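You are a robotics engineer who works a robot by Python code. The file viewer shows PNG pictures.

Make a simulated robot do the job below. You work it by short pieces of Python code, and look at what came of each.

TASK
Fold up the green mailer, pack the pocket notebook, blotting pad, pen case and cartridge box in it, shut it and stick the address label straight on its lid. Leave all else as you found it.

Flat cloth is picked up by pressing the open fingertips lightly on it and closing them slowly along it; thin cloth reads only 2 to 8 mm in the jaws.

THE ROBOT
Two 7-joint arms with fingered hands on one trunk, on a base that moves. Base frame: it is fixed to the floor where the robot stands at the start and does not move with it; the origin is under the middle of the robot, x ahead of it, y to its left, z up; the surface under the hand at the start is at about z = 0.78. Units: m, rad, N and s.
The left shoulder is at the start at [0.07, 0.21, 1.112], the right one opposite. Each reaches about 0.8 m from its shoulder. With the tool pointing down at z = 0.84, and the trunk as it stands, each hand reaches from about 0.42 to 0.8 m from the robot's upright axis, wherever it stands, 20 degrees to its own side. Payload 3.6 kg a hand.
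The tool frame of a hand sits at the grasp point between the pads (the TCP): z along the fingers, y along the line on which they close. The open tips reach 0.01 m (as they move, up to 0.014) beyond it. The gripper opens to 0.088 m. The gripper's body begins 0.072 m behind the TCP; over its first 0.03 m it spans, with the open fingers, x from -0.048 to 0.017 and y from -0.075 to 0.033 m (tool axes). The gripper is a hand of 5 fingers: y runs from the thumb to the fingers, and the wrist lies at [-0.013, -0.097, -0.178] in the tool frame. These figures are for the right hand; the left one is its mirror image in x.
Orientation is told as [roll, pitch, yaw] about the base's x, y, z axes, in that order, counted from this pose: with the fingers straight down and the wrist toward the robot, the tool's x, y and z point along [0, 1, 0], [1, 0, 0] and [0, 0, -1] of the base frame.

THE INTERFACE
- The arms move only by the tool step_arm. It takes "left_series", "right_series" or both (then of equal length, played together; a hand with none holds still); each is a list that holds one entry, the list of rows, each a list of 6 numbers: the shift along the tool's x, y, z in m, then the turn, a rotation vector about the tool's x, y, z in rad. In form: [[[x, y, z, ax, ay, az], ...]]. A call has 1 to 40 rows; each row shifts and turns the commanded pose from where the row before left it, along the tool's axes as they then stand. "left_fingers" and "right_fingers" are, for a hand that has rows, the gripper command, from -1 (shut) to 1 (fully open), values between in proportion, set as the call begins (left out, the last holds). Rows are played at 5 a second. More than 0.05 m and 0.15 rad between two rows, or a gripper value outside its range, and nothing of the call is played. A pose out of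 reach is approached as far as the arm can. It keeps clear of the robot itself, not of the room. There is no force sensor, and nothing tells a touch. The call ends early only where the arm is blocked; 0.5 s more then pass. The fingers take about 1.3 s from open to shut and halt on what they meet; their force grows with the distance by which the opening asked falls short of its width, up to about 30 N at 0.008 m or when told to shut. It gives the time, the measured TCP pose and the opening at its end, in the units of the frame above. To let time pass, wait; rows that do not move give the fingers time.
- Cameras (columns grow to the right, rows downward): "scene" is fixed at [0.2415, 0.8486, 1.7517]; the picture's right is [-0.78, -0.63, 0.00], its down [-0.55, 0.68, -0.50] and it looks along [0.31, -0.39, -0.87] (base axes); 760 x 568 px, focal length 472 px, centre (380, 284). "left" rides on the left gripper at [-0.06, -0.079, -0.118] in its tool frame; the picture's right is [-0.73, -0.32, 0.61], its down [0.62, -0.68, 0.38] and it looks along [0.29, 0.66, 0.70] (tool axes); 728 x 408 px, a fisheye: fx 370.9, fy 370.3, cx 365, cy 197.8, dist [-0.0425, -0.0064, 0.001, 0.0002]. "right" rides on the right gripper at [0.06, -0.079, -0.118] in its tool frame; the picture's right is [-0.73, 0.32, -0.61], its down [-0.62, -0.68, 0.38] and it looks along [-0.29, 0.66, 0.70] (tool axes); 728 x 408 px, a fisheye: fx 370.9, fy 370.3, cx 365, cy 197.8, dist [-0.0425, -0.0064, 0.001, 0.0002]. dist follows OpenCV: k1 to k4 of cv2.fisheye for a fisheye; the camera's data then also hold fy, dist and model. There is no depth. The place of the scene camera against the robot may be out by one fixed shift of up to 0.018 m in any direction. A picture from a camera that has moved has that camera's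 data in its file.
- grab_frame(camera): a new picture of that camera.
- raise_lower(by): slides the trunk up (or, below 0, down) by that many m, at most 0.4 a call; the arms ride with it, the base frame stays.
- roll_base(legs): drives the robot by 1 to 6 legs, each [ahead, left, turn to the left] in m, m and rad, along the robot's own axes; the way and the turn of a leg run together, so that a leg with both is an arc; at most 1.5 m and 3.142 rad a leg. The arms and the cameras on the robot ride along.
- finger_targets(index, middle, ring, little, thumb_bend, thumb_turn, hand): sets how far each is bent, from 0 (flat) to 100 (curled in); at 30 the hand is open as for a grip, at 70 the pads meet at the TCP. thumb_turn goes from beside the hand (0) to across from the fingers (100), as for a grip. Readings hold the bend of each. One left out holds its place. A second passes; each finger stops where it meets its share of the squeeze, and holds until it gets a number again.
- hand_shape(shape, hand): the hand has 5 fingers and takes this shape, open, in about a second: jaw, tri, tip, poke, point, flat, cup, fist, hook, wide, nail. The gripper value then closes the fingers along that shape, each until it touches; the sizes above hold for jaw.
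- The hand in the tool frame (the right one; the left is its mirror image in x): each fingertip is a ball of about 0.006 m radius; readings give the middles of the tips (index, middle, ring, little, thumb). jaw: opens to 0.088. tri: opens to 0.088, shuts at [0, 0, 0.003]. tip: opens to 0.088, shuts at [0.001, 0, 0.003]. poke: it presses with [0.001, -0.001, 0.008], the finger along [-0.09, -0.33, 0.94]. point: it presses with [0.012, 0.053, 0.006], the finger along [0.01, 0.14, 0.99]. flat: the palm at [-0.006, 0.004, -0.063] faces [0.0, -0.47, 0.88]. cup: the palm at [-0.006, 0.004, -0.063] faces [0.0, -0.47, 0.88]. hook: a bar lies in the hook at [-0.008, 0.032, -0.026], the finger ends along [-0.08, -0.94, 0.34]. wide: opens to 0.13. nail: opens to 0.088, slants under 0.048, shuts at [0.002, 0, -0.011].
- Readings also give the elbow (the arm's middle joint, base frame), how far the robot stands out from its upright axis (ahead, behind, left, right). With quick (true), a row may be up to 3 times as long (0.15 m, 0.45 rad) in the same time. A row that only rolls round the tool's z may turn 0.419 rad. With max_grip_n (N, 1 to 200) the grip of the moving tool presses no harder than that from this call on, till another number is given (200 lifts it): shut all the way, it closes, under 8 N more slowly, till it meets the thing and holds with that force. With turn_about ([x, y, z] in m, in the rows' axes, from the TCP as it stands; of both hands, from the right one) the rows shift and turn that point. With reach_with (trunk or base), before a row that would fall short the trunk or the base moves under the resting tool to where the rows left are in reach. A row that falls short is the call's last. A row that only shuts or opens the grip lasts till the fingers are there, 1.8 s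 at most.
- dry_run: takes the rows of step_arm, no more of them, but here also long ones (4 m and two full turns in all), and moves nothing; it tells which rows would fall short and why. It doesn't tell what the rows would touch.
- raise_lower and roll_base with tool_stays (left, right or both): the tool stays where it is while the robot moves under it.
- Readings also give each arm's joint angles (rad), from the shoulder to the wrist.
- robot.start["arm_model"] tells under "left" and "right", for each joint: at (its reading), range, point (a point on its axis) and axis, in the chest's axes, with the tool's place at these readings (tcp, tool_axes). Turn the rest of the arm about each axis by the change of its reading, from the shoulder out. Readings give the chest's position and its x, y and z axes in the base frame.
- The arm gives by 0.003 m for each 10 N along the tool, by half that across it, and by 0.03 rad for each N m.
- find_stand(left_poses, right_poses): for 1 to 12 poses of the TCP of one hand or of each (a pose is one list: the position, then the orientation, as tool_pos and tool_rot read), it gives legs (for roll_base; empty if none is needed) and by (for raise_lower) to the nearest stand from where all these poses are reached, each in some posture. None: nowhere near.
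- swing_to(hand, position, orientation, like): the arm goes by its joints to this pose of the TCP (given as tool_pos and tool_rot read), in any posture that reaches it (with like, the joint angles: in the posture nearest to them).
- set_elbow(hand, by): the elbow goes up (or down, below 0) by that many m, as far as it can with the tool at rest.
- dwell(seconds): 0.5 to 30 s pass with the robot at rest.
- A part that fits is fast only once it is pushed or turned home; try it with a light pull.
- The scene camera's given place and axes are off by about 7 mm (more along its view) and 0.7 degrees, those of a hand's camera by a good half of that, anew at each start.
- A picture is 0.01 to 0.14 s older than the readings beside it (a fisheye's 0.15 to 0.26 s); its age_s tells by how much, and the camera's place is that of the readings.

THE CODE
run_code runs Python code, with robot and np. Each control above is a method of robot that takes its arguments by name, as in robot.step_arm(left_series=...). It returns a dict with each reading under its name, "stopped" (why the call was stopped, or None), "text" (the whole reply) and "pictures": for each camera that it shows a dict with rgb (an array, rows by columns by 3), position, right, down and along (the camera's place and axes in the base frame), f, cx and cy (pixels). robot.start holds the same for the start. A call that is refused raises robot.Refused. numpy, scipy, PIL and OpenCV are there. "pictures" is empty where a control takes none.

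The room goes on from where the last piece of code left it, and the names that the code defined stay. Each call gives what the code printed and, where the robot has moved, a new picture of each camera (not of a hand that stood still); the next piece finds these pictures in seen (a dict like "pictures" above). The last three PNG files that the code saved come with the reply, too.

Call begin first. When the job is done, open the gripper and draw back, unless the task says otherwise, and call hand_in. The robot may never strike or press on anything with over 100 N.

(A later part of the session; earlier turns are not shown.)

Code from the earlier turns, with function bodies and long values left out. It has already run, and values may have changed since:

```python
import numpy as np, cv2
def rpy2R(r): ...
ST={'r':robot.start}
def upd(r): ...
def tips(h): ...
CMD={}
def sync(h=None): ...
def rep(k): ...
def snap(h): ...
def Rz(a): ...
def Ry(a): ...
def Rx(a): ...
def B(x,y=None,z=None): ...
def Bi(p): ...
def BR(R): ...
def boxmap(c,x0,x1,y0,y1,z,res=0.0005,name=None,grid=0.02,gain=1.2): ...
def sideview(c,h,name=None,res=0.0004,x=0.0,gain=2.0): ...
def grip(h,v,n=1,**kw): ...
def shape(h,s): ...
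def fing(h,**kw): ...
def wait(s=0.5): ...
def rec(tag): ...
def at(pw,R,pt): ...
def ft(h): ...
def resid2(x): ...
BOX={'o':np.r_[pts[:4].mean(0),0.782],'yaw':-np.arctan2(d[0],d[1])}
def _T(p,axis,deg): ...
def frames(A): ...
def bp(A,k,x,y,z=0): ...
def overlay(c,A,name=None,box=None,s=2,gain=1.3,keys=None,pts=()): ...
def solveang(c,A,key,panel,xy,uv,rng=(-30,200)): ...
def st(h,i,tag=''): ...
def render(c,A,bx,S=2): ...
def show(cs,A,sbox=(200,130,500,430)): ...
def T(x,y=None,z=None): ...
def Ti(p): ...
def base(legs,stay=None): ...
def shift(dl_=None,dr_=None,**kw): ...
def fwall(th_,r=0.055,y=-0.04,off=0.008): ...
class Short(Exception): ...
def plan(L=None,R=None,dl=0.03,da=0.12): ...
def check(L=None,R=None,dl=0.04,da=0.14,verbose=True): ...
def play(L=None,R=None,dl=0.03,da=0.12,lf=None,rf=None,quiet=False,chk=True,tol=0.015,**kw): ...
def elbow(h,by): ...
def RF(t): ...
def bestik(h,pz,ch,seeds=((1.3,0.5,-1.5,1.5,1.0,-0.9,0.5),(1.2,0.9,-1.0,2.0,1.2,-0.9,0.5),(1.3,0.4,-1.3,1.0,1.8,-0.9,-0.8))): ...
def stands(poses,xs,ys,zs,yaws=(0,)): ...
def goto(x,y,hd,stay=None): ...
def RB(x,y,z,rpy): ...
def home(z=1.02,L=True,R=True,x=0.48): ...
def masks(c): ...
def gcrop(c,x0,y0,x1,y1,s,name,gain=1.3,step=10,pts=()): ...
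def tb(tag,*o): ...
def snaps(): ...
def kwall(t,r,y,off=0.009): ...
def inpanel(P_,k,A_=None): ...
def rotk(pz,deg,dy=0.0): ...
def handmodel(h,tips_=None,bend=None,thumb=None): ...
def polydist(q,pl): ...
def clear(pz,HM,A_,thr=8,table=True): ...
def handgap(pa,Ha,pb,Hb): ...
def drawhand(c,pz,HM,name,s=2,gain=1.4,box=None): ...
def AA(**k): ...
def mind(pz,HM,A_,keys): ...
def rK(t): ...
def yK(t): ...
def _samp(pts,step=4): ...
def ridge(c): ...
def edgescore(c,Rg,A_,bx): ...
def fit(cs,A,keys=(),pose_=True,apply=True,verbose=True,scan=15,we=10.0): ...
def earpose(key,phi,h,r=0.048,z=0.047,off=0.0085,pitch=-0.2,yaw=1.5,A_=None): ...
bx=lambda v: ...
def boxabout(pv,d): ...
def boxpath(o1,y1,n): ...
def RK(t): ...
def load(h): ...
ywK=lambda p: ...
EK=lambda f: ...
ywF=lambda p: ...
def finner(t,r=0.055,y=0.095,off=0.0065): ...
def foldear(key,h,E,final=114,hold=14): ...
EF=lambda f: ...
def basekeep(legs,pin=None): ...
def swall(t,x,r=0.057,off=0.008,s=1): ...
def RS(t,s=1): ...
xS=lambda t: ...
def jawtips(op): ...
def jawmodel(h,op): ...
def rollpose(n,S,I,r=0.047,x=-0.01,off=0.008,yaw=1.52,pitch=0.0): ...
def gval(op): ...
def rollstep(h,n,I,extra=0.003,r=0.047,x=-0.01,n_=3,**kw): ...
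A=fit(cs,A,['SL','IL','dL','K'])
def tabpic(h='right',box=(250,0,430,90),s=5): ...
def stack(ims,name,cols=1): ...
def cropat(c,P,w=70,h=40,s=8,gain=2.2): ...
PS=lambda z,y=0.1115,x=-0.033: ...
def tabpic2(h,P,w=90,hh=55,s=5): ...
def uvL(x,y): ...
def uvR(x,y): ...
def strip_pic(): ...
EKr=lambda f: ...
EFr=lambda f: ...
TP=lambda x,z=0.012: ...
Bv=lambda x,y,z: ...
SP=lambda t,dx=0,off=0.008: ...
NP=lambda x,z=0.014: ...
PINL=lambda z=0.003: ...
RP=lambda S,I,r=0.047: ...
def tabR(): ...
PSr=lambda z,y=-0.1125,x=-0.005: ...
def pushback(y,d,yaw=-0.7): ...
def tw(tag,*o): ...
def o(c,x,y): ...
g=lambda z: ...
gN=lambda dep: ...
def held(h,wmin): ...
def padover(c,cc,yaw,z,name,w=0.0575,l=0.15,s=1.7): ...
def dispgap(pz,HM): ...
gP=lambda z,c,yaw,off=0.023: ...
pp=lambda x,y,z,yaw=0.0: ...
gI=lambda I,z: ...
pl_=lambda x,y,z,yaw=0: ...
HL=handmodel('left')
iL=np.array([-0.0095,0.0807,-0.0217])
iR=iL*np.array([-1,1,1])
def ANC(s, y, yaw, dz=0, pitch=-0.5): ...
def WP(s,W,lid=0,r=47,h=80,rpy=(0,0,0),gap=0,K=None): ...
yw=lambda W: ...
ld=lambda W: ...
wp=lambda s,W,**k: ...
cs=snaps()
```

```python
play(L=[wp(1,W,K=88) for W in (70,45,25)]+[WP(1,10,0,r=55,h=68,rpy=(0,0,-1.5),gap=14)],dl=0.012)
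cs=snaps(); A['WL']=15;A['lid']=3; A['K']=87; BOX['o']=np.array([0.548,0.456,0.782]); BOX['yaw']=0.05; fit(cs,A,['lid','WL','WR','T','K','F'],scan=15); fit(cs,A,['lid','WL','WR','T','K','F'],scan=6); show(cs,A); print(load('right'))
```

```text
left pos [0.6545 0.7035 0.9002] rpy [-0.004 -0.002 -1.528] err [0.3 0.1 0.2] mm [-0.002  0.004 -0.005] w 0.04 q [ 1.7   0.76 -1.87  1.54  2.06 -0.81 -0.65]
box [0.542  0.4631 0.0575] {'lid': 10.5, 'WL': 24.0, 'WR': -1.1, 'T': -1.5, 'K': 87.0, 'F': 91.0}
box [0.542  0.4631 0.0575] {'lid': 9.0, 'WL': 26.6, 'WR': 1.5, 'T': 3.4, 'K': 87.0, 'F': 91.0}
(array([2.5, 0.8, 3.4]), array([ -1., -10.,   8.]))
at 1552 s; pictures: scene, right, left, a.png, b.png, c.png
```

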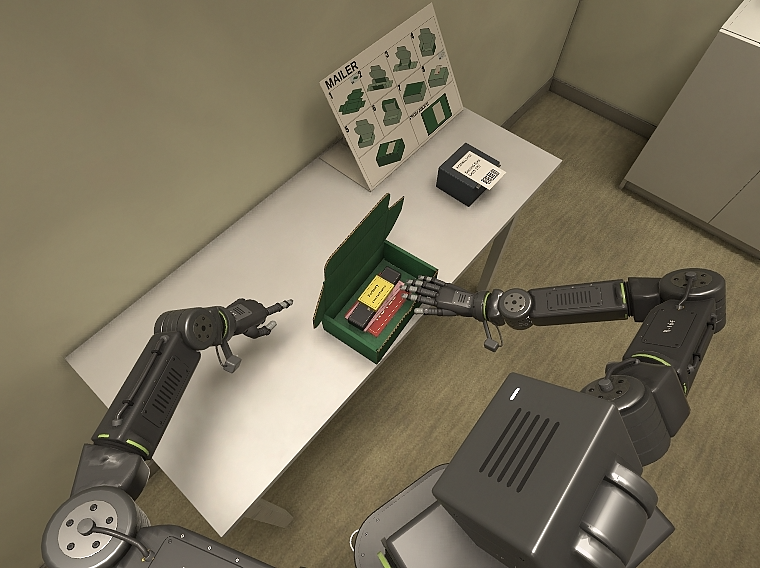

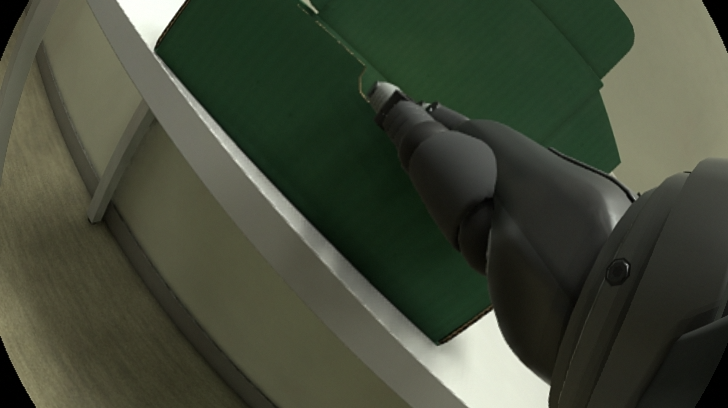

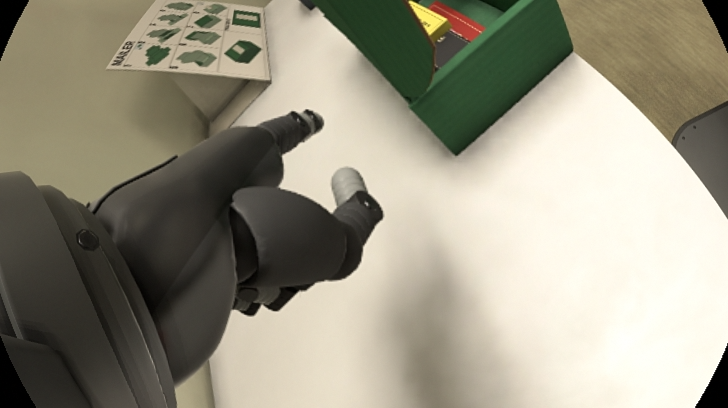

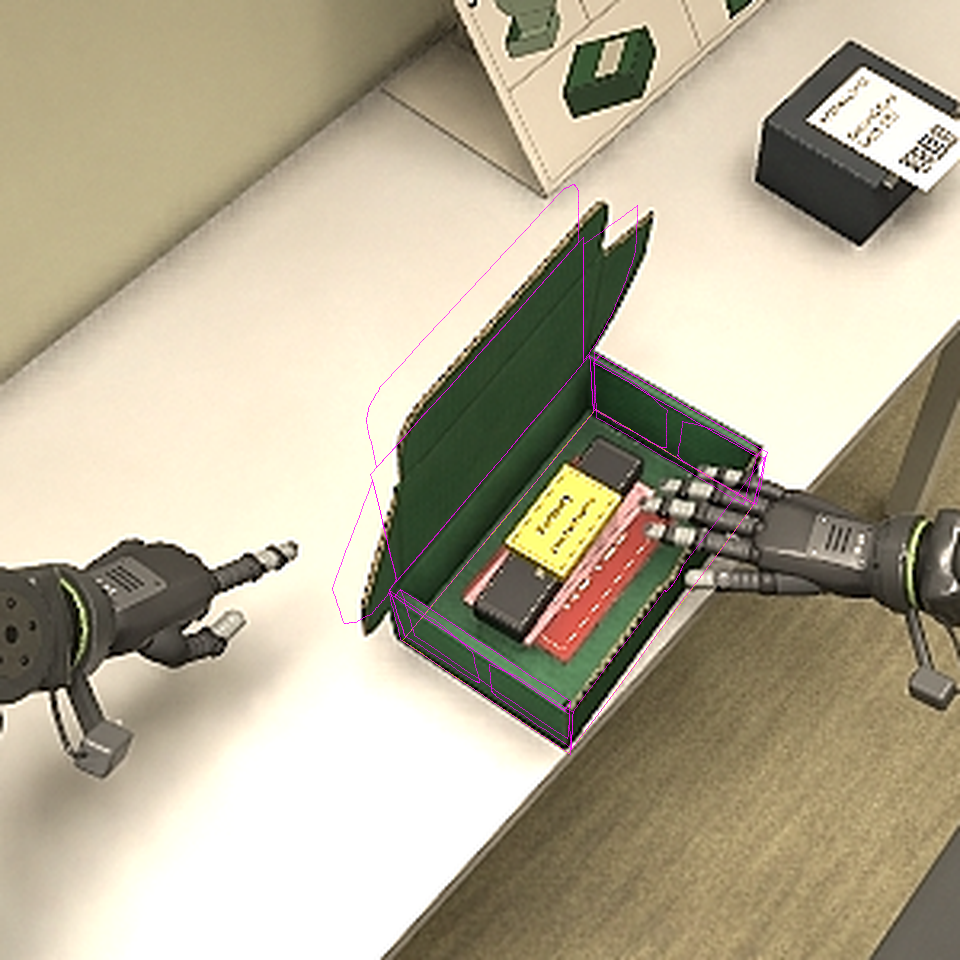

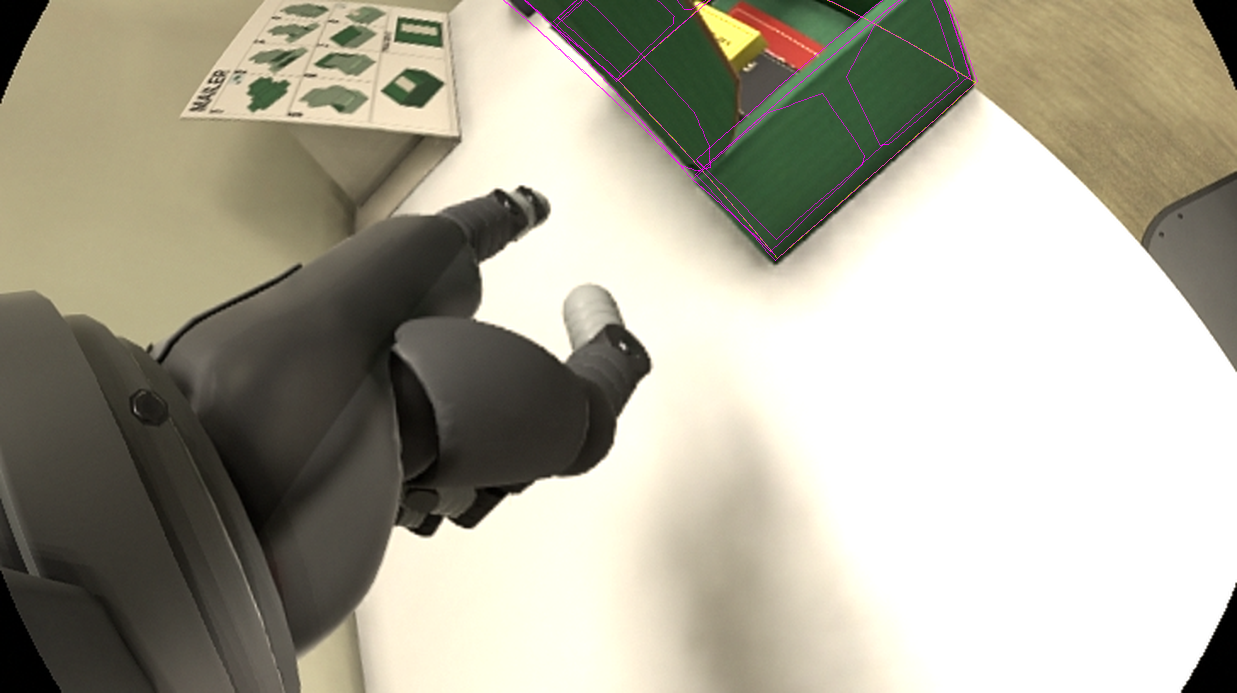

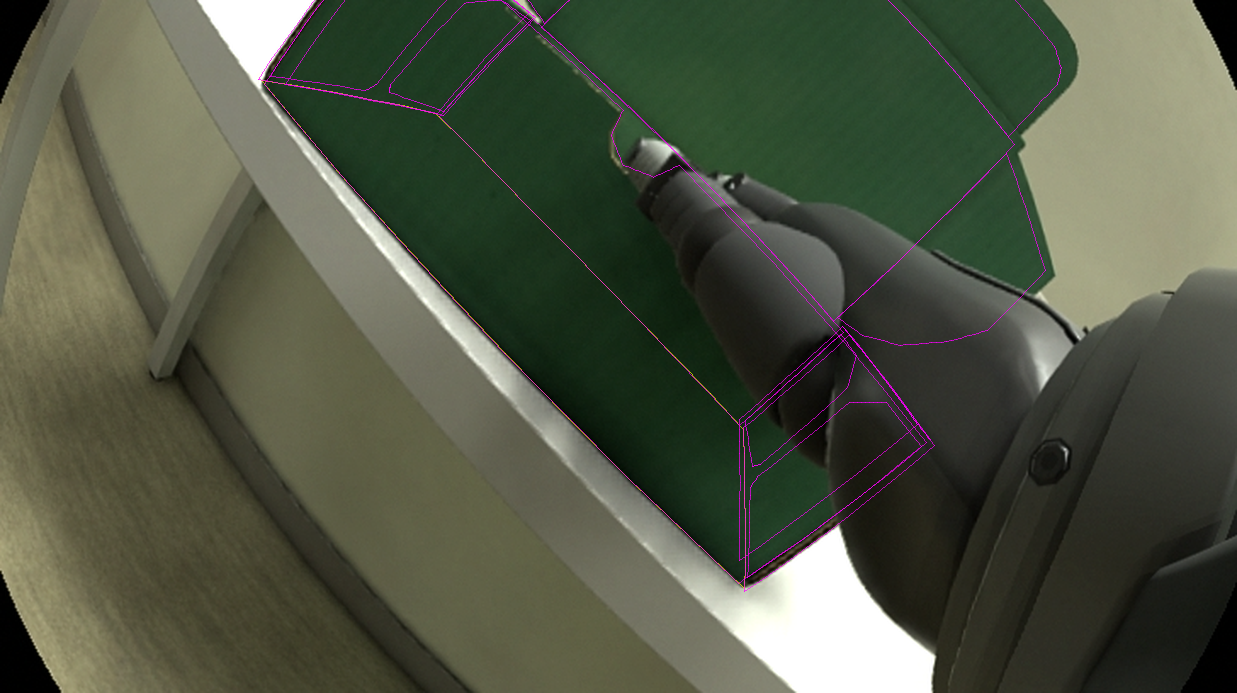

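```python
p,R=CMD['right']
play(R=[(p+np.array([0,0,0.025]),R),(p+np.array([-0.075,-0.03,0.04]),R)],dl=0.012)
shape('right','point'); fing('right',index=0); HR=handmodel('right'); print(ST['r']['right_fingertips'][0])
cs=snaps(); fit(cs,A,['lid','WL','WR','T','K','F'],scan=8); fit(cs,A,['lid','WL','WR','T','K','F'],scan=4)
def FP(s,o,yaw,gap=0,y=0.08,z=0.025,hy=0.45):
    P=np.r_[o[:2],0.782]+Rz(yaw)@np.array([-0.0728-0.0065-gap,s*y,z])
    return at(P,rpy2R([0,0.0,-s*hy-0.25]),iL if s>0 else iR)
o0,y0=BOX['o'].copy(),BOX['yaw']; o1,y1=np.array([0.588,0.46]),-0.02
pl=[at(B(0.0,0.26,0.14),BR(rpy2R([0,0,-1.1])),iL),at(B(-0.12,0.16,0.08),BR(rpy2R([0,0,-0.8])),iL),FP(1,o0,y0,0.015,hy=0.6)]
for p in pl: print(clear(p,HL,A,thr=20))
print(clear(FP(-1,o0,y0,0.015),HR,A,thr=20),handgap(FP(1,o0,y0,hy=0.6),HL,FP(-1,o0,y0),HR))
print(check(L=pl+[FP(1,o1,y1,hy=0.6)])); print(check(R=[FP(-1,o0,y0,0.02),FP(-1,o1,y1)]))
```

```text
right pos [0.3723 0.3783 0.8302] rpy [ 0.001 -0.504  0.329] err [ 0.4 -0.6  1.1] mm [ 0.002 -0.004  0.006] w 0.0 q [ 0.53  1.67 -1.28  2.28  1.69  0.23 -0.53]
[0.0102, 0.0799, -0.0188]
box [0.5435 0.4624 0.0725] {'lid': 10.0, 'WL': 24.2, 'WR': 2.9, 'T': 0.6, 'K': 87.0, 'F': 90.2}
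box [0.5435 0.4631 0.065 ] {'lid': 6.5, 'WL': 24.9, 'WR': 0.5, 'T': 3.5, 'K': 89.0, 'F': 90.1}
[]
[]
['F:index 15']
['F:index 15', 'table:index 18'] index-index 147
check 15 {'left hand would fall short': 'row 6, 7, 8, 9, 10 (row 6: joint 4 at its end (1 is at the shoulder); short by 0.024 m and 0.035 rad; another posture of the arm reaches the last pose; with reach_with the robot looks for a place from which the rows are in reach)'}
{'left hand would fall short': 'row 6, 7, 8, 9, 10 (row 6: joint 4 at its end (1 is at the shoulder); short by 0.024 m and 0.035 rad; another posture of the arm reaches the last pose; with reach_with the robot looks for a place from which the rows are in reach)'}
check 6 ok
{}
at 1557 s; pictures: scene, right
```

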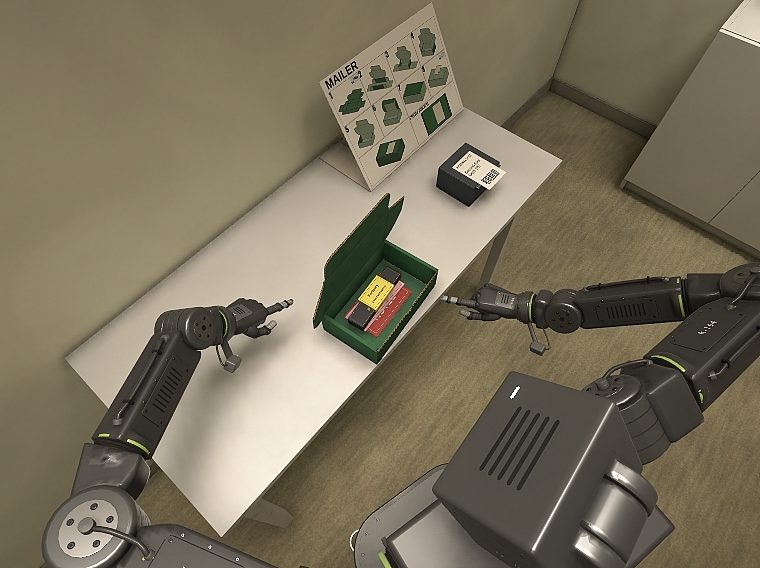

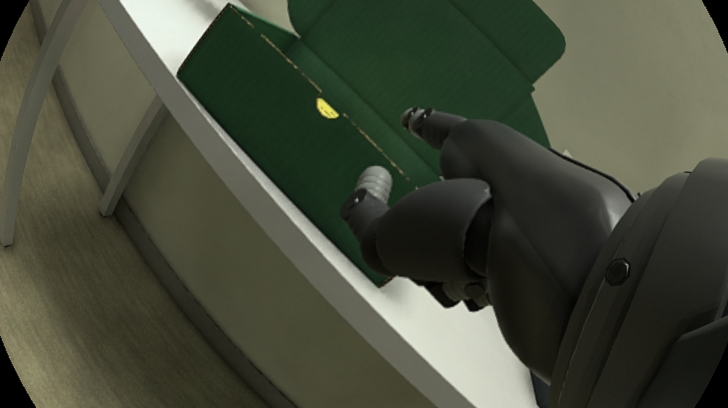

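```python
iR=np.array([0.0100,0.0800,-0.0195])
play(L=[at(B(0.06,0.26,0.14),BR(rpy2R([0,0,-1.2])),iL)],dl=0.03)
goto(-0.03,0.72,-0.3)
pl=[at(B(-0.12,0.17,0.09),BR(rpy2R([0,0,-0.8])),iL),FP(1,o0,y0,0.015,hy=0.5)]
play(L=pl,R=[FP(-1,o0,y0,0.04,z=0.06),FP(-1,o0,y0,0.015)],dl=0.03)
ts=np.linspace(0,1,5)
play(L=[FP(1,o0[:2]*(1-t)+o1*t,y0*(1-t)+y1*t,hy=0.5) for t in ts],R=[FP(-1,o0[:2]*(1-t)+o1*t,y0*(1-t)+y1*t) for t in ts],dl=0.007)
play(L=[FP(1,o1,y1,0.03,hy=0.5,z=0.04)],R=[FP(-1,o1,y1,0.03,z=0.04)],dl=0.015)
BOX['o']=np.r_[o1,0.782]; BOX['yaw']=y1
cs=snaps(); fit(cs,A,['lid','WL','WR','T','K','F'],scan=8); fit(cs,A,['lid','WL','WR','T','K','F'],scan=4); show(cs,A)
```

```text
left pos [0.5607 0.8045 0.8984] rpy [-0.001 -0.001 -1.131] err [-0.3  0.8 -1.9] mm [-0.001  0.     0.004] w 0.04 q [ 1.96  1.23 -2.13  2.21  1.45 -0.7   0.18]
 [-0.0316, 0.719, -0.304]
left pos [0.39   0.599  0.7852] rpy [ 0.002  0.003 -0.748] err [-1.6  0.2 -0.1] mm [0.004 0.001 0.002] w 0.04 q [ 1.48  0.51 -1.99  2.1   0.56 -1.09  1.52]
right pos [0.378  0.3499 0.7888] rpy [ 0.003 -0.002  0.199] err [-0.2 -1.6  1.3] mm [ 0.003 -0.001 -0.001] w 0.0406 q [-1.01  2.56  0.18  1.96  2.82  0.25 -0.67]
Traceback (most recent call last):
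  File "code187", line 7, in <module>
    play(L=[FP(1,o0[:2]*(1-t)+o1*t,y0*(1-t)+y1*t,hy=0.5) for t in ts],R=[FP(-1,o0[:2]*(1-t)+o1*t,y0*(1-t)+y1*t) for t in ts],dl=0.007)
    ~~~~^^^^^^^^^^^^^^^^^^^^^^^^^^^^^^^^^^^^^^^^^^^^^^^^^^^^^^^^^^^^^^^^^^^^^^^^^^^^^^^^^^^^^^^^^^^^^^^^^^^^^^^^^^^^^^^^^^^^^^^^^^^^^^
Short: dry run: {'right hand would fall short': 'row 6, 10 (row 6: joint 2, 5 at its end (1 is at the shoulder); short by 0.007 m and 0.017 rad; another posture of the arm reaches the last pose; with reach_with the robot looks for a place from which the rows are in reach)'}
at 1565 s; pictures: scene, right, left
```

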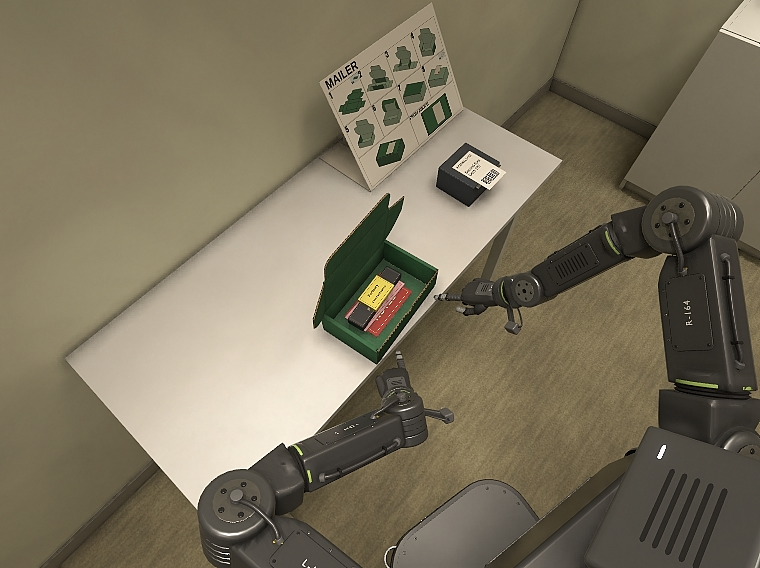

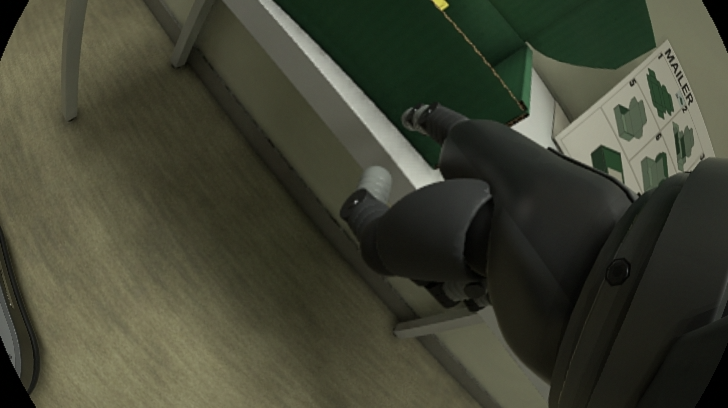

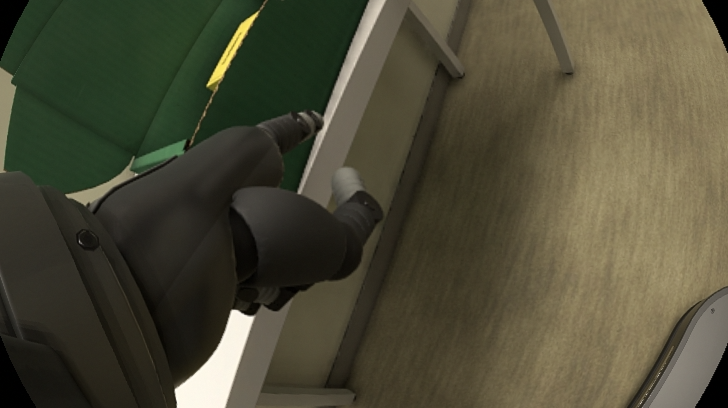

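```python
p,R=CMD['right']
pz=(np.array([0.31,0.30,0.92]),rpy2R([0,0.1,0.2]))
try:
    play(R=[(p+np.array([-0.04,-0.01,0.05]),R),pz],dl=0.03)
except Short as e: print(e)
r=upd(robot.swing_to(hand='right',position=[0.33,0.28,0.95],orientation=[0,0.0,0.2],like=[1.6,0.6,-1.8,1.9,1.0,-0.9,0.8])); sync(); rep('right'); print(r['stopped'],r['right_elbow'])
```

```text
right pos [0.3077 0.3005 0.9216] rpy [0.004 0.092 0.2  ] err [-2.3  0.5  1.6] mm [ 0.005 -0.007 -0.   ] w 0.0406 q [-0.39  2.46 -0.11  2.13  2.5  -0.17 -0.39]
right pos [0.3323 0.2789 0.9491] rpy [0.003 0.    0.199] err [0. 0. 0.] mm [0. 0. 0.] w 0.0406 q [ 1.    1.4  -0.89  2.04  1.47 -1.07  0.12]
None [-0.0461, 0.1933, 1.0886]
at 1569 s; pictures: scene, right
```

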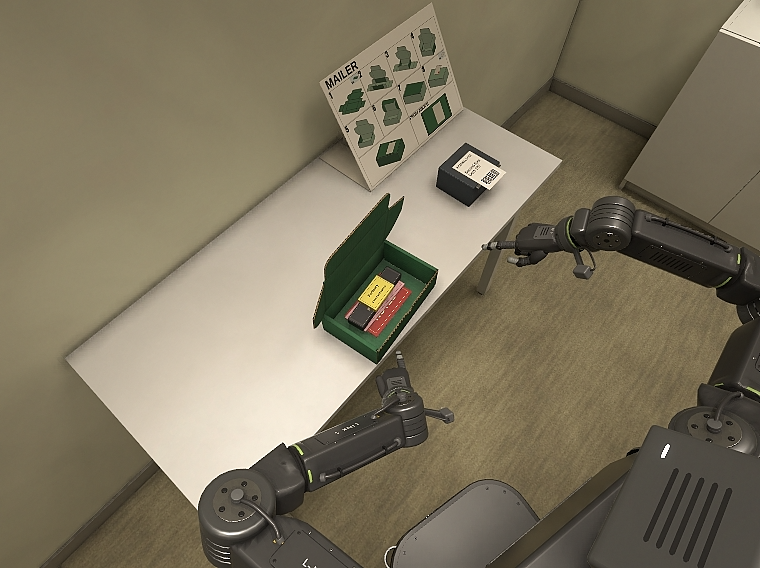

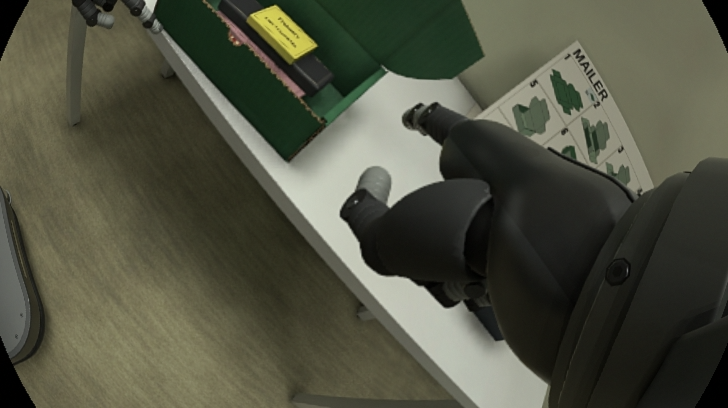

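```python
play(R=[FP(-1,o0,y0,0.04,z=0.06),FP(-1,o0,y0,0.012)],dl=0.03)
ts=np.linspace(0,1,5)
play(L=[FP(1,o0[:2]*(1-t)+o1*t,y0*(1-t)+y1*t,hy=0.5) for t in ts],R=[FP(-1,o0[:2]*(1-t)+o1*t,y0*(1-t)+y1*t) for t in ts],dl=0.007)
play(L=[FP(1,o1,y1,0.03,hy=0.5,z=0.04)],R=[FP(-1,o1,y1,0.03,z=0.04)],dl=0.015)
BOX['o']=np.r_[o1,0.782]; BOX['yaw']=y1
cs=snaps(); fit(cs,A,['lid','WL','WR','T','K','F'],scan=8); fit(cs,A,['lid','WL','WR','T','K','F'],scan=4); show(cs,A)
```

```text
right pos [0.3789 0.3513 0.7881] rpy [-0.001 -0.002  0.199] err [-2.3 -0.4  0.6] mm [-0.001 -0.002 -0.001] w 0.0406 q [ 0.84  1.1  -1.14  1.94  0.96 -0.85  0.39]
left pos [0.4563 0.6016 0.7867] rpy [ 0.001 -0.004 -0.759] err [-1.4 -1.9  1.4] mm [-0.002 -0.004 -0.009] w 0.0374 q [ 1.54  0.55 -2.    1.92  0.68 -0.89  1.34]
right pos [0.4283 0.3568 0.7885] rpy [-0.002 -0.004  0.199] err [-2.4  0.9  1. ] mm [-0.001 -0.004 -0.001] w 0.0401 q [ 0.91  0.95 -1.14  1.78  0.99 -0.9   0.32]
left pos [0.4266 0.6027 0.802 ] rpy [ 0.001 -0.004 -0.759] err [-1.2 -1.4  1.7] mm [-0.002 -0.004 -0.009] w 0.0399 q [ 1.53  0.55 -1.99  2.03  0.63 -0.98  1.41]
right pos [0.3987 0.3581 0.8043] rpy [-0.002 -0.004  0.199] err [-2.   1.6  1.8] mm [-0.001 -0.004 -0.001] w 0.0407 q [ 0.87  1.04 -1.13  1.9   0.97 -0.9   0.38]
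box [ 0.5869  0.4626 -0.0032] {'lid': 10.4, 'WL': 22.8, 'WR': 3.2, 'T': -0.1, 'K': 87.0, 'F': 89.4}
box [ 0.5869  0.4626 -0.0069] {'lid': 7.2, 'WL': 23.0, 'WR': 1.6, 'T': 1.6, 'K': 89.0, 'F': 89.3}
at 1576 s; pictures: scene, right, left, a.png, b.png, c.png
```

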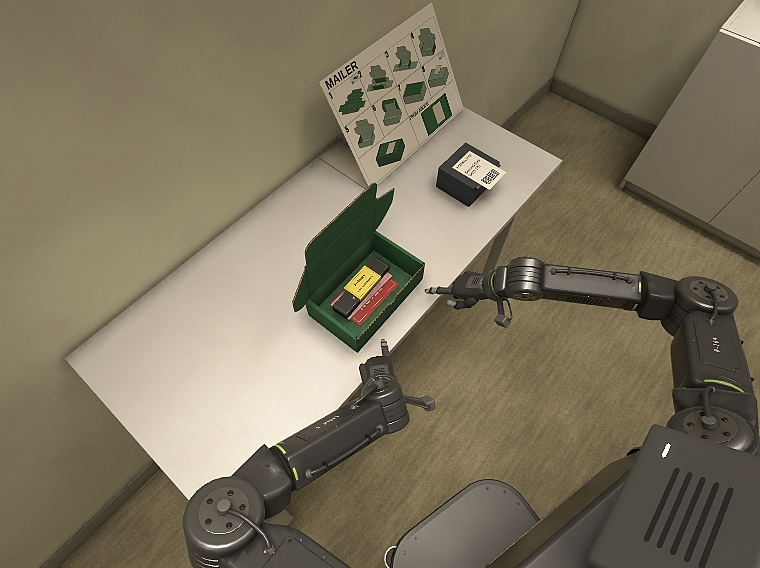

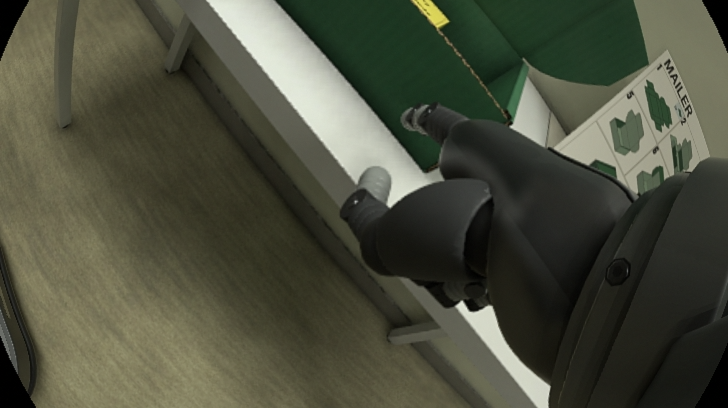

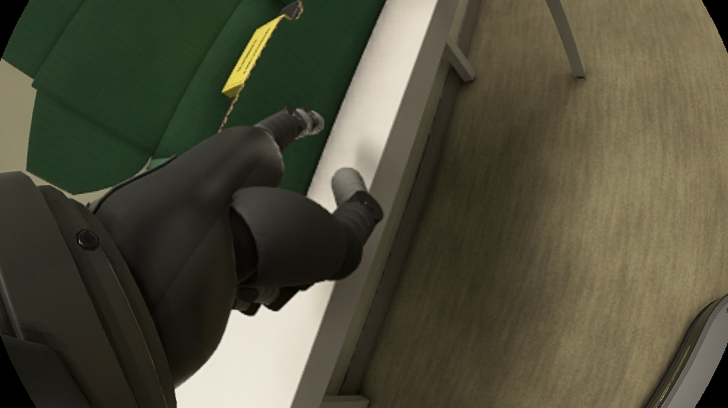

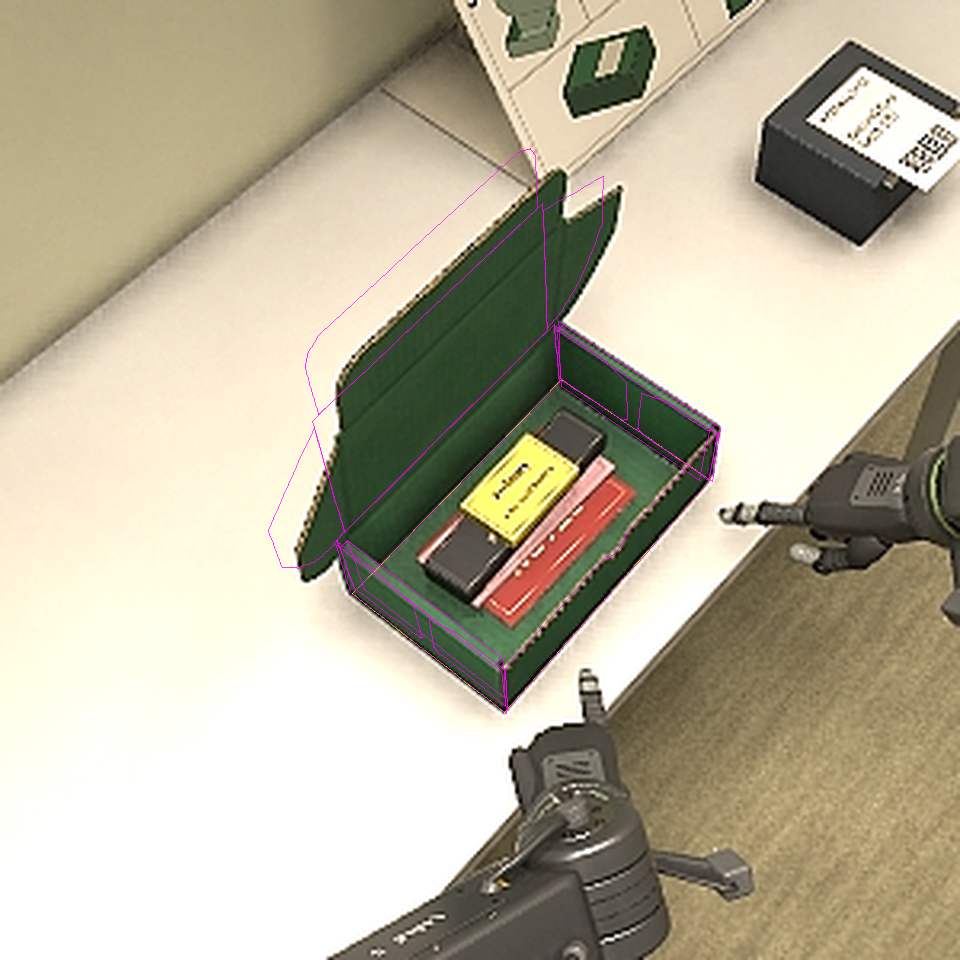

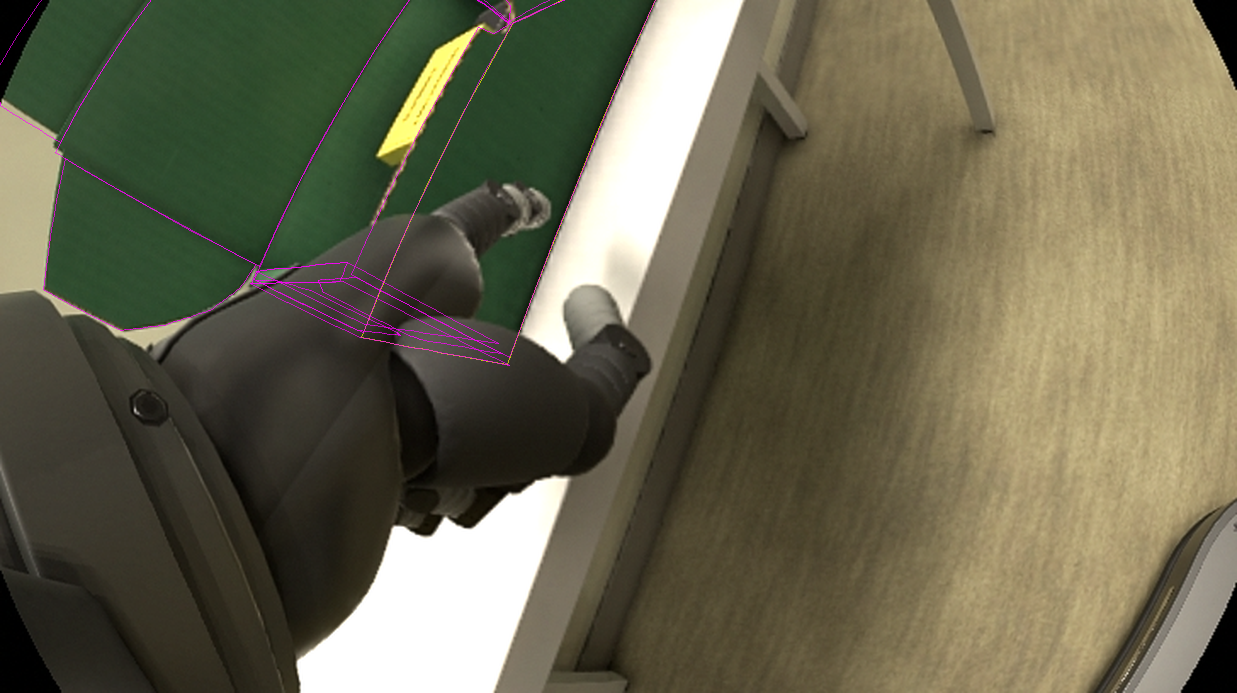

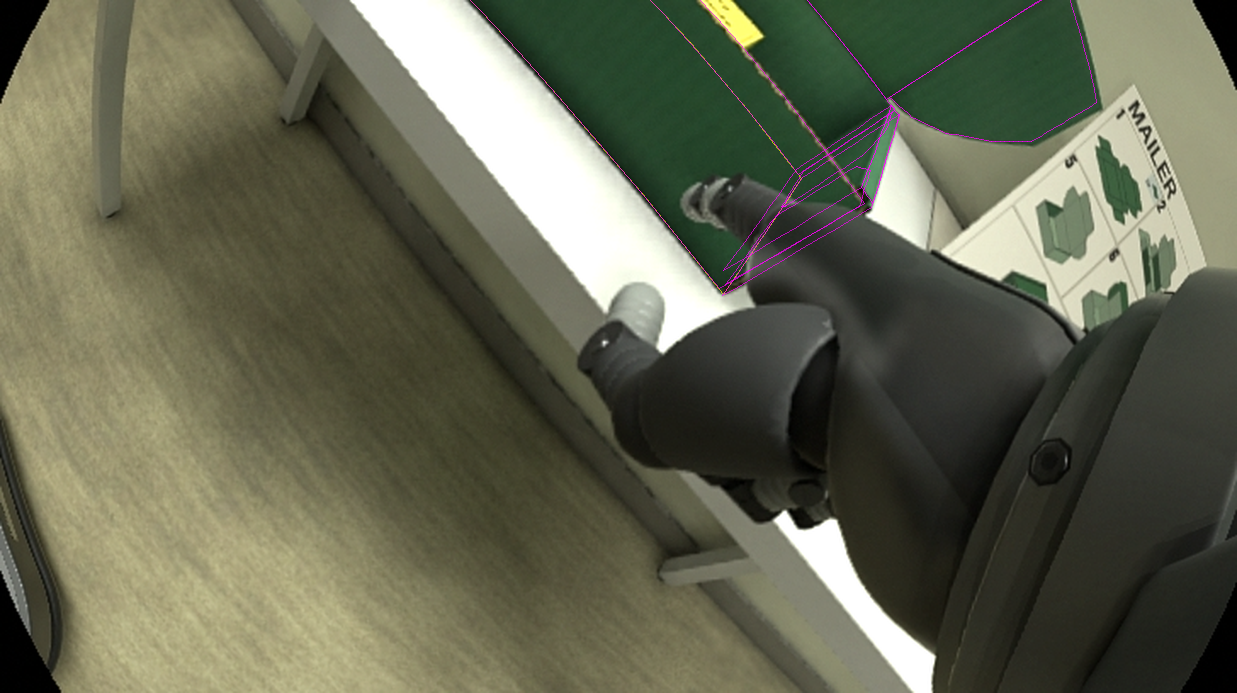

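```python
r_=fit(cs,A,['lid','WL','WR','T','K','F'],scan=8); print(type(r_),A['lid'])
if isinstance(r_,dict): A=r_
A=fit(cs,A,['lid','WL','WR','T','K','F'],scan=4); overlay(cs[0],A,'a.png',(200,130,500,430),3)
```

```text
box [ 0.5869  0.4626 -0.0032] {'lid': 10.8, 'WL': 22.0, 'WR': 3.6, 'T': -0.9, 'K': 87.0, 'F': 89.4}
<class 'dict'> 3
box [ 0.5869  0.4626 -0.0032] {'lid': 10.8, 'WL': 22.4, 'WR': 3.6, 'T': -0.9, 'K': 87.0, 'F': 89.4}
at 1576 s; pictures: a.png
```

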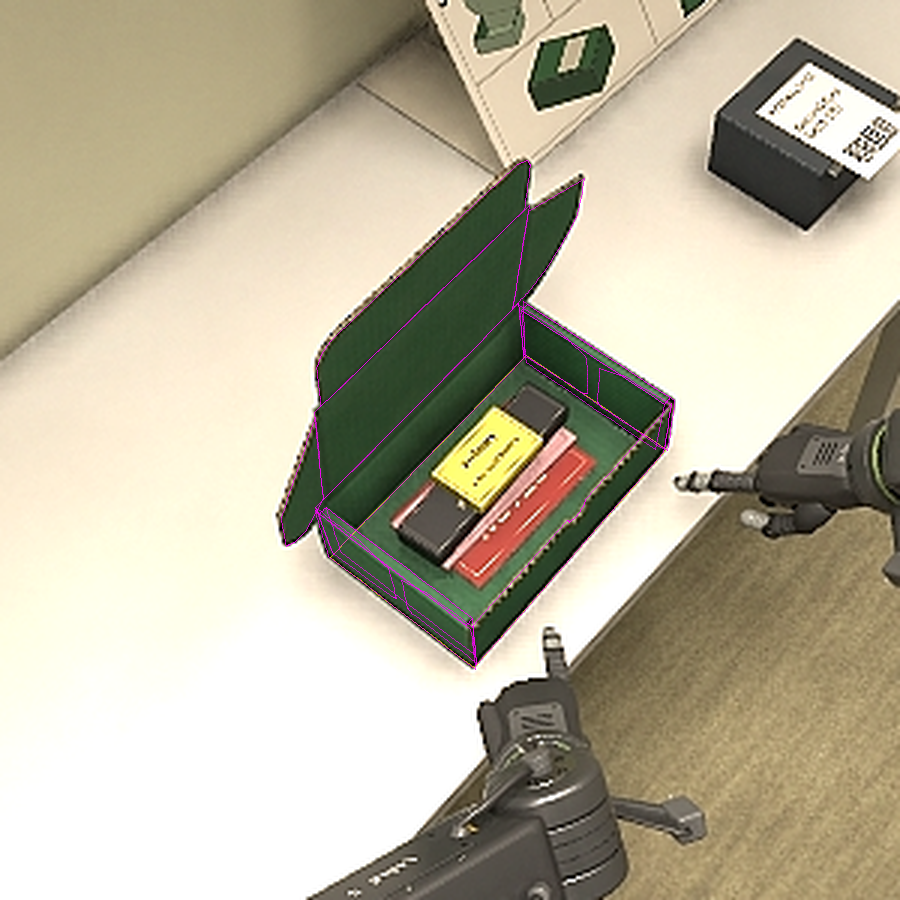

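```python
def TH(s,lid,y=0.055,d=22,T=0,K=87,up=0):
    # pinch of the tuck flap from its free edge; d = mm from the tuck's hinge
    A_=AA(lid=lid,T=T,K=K); P=B(bp(A_,'T',283.5+d+up,y*1000,0)); tilt=np.radians(K+lid+T-90)
    return at(P,BR(rpy2R([0,-tilt,0])),[0,0,0])
pz=TH(1,10.8); print(np.round(Bi(pz[0])*1000),pz[1][:,2], Bi(B(bp(A,'T',349,0,0)))-Bi(B(bp(A,'T',283.5,0,0))))
ps=[('left',wp(1,20,lid=-8,h=88,r=46)),('left',wp(1,125,lid=-8,h=88,r=46)),('right',TH(1,10.8)),('right',TH(1,-8))]
stands(ps,(0.05,0.12,0.18),(0.62,0.72,0.82),(1.11,1.25),(0,-0.3,-0.6))
```

```text
[ 53.  55. 233.] [ 0.1357 -0.0004 -0.9907] [-0.0078 -0.      0.065 ]
(0.32313397026622037, 0.05, 0.82, 1.25, -0.3, array([0.42, 0.42, 0.5 , 0.32]))
(0.312303387819596, 0.12, 0.82, 1.25, -0.3, array([0.54, 0.32, 0.43, 0.31]))
(0.3050407402296038, 0.12, 0.72, 1.25, -0.3, array([0.54, 0.31, 0.31, 0.31]))
(0.3042887203012554, 0.12, 0.82, 1.25, 0, array([0.36, 0.31, 0.44, 0.3 ]))
(0.3000876313170946, 0.05, 0.72, 1.25, -0.3, array([0.41, 0.43, 0.38, 0.3 ]))
(0.2678417192859439, 0.12, 0.82, 1.25, -0.6, array([0.67, 0.27, 0.49, 0.29]))
(0.23844019569274932, 0.18, 0.72, 1.11, -0.3, array([0.41, 0.24, 0.25, 0.24]))
(0.2369313978161014, 0.18, 0.82, 1.25, -0.3, array([0.6 , 0.24, 0.38, 0.32]))
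at 1576 s; pictures: none, as the robot has not moved
```

```python
r=upd(robot.raise_lower(by=0.14)); sync()
shape('right','tri'); 
play(L=[(np.array([0.46,0.72,0.98]),rpy2R([0,0,-1.0]))],R=[(np.array([0.46,0.42,1.13]),rpy2R([0,-0.2,0.0]))],dl=0.035)
goto(0.08,0.77,-0.3)
grip('right',gval(0.05),2)
HT=handmodel('right'); print(ST['r']['right_fingertips'])
print(clear(TH(1,10.8),HT,A,thr=20))
play(R=[TH(1,10.8,up=75)],dl=0.03)
cs=snaps(); A=fit(cs,A,['lid','WL','WR','T','K','F'],scan=4); show(cs,A)
```

```text
left pos [0.4586 0.7202 0.9804] rpy [ 0.002 -0.003 -0.998] err [-1.4  0.2  0.4] mm [-0.001 -0.003  0.002] w 0.0399 q [ 1.79  0.97 -2.18  2.14  0.95 -0.61  0.8 ]
right pos [0.4606 0.4199 1.1304] rpy [-0.004 -0.195  0.001] err [ 0.6 -0.1  0.4] mm [-0.004  0.005  0.   ] w 0.0805 q [ 1.27  0.85 -1.09  2.02  0.9  -1.27  0.8 ]
 [0.0806, 0.7721, -0.308]
[[0.0072, 0.0313, 0.0032], [-0.0082, 0.0306, 0.003], [-0.0207, -0.0055, -0.0475], [-0.0309, -0.007, -0.0519], [-0.0001, -0.0316, 0.0035]]
['T:ring -7']
right pos [0.6294 0.518  1.0891] rpy [-0.001 -0.135 -0.002] err [-0.5  0.5  0.2] mm [-0.001  0.001  0.001] w 0.0504 q [ 1.31  0.62 -1.24  1.77  0.84 -1.23  0.83]
box [ 0.5869  0.4641 -0.0012] {'lid': 10.8, 'WL': 22.7, 'WR': 9.0, 'T': -2.6, 'K': 87.0, 'F': 89.1}
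at 1587 s; pictures: scene, right, left, a.png, b.png, c.png
```

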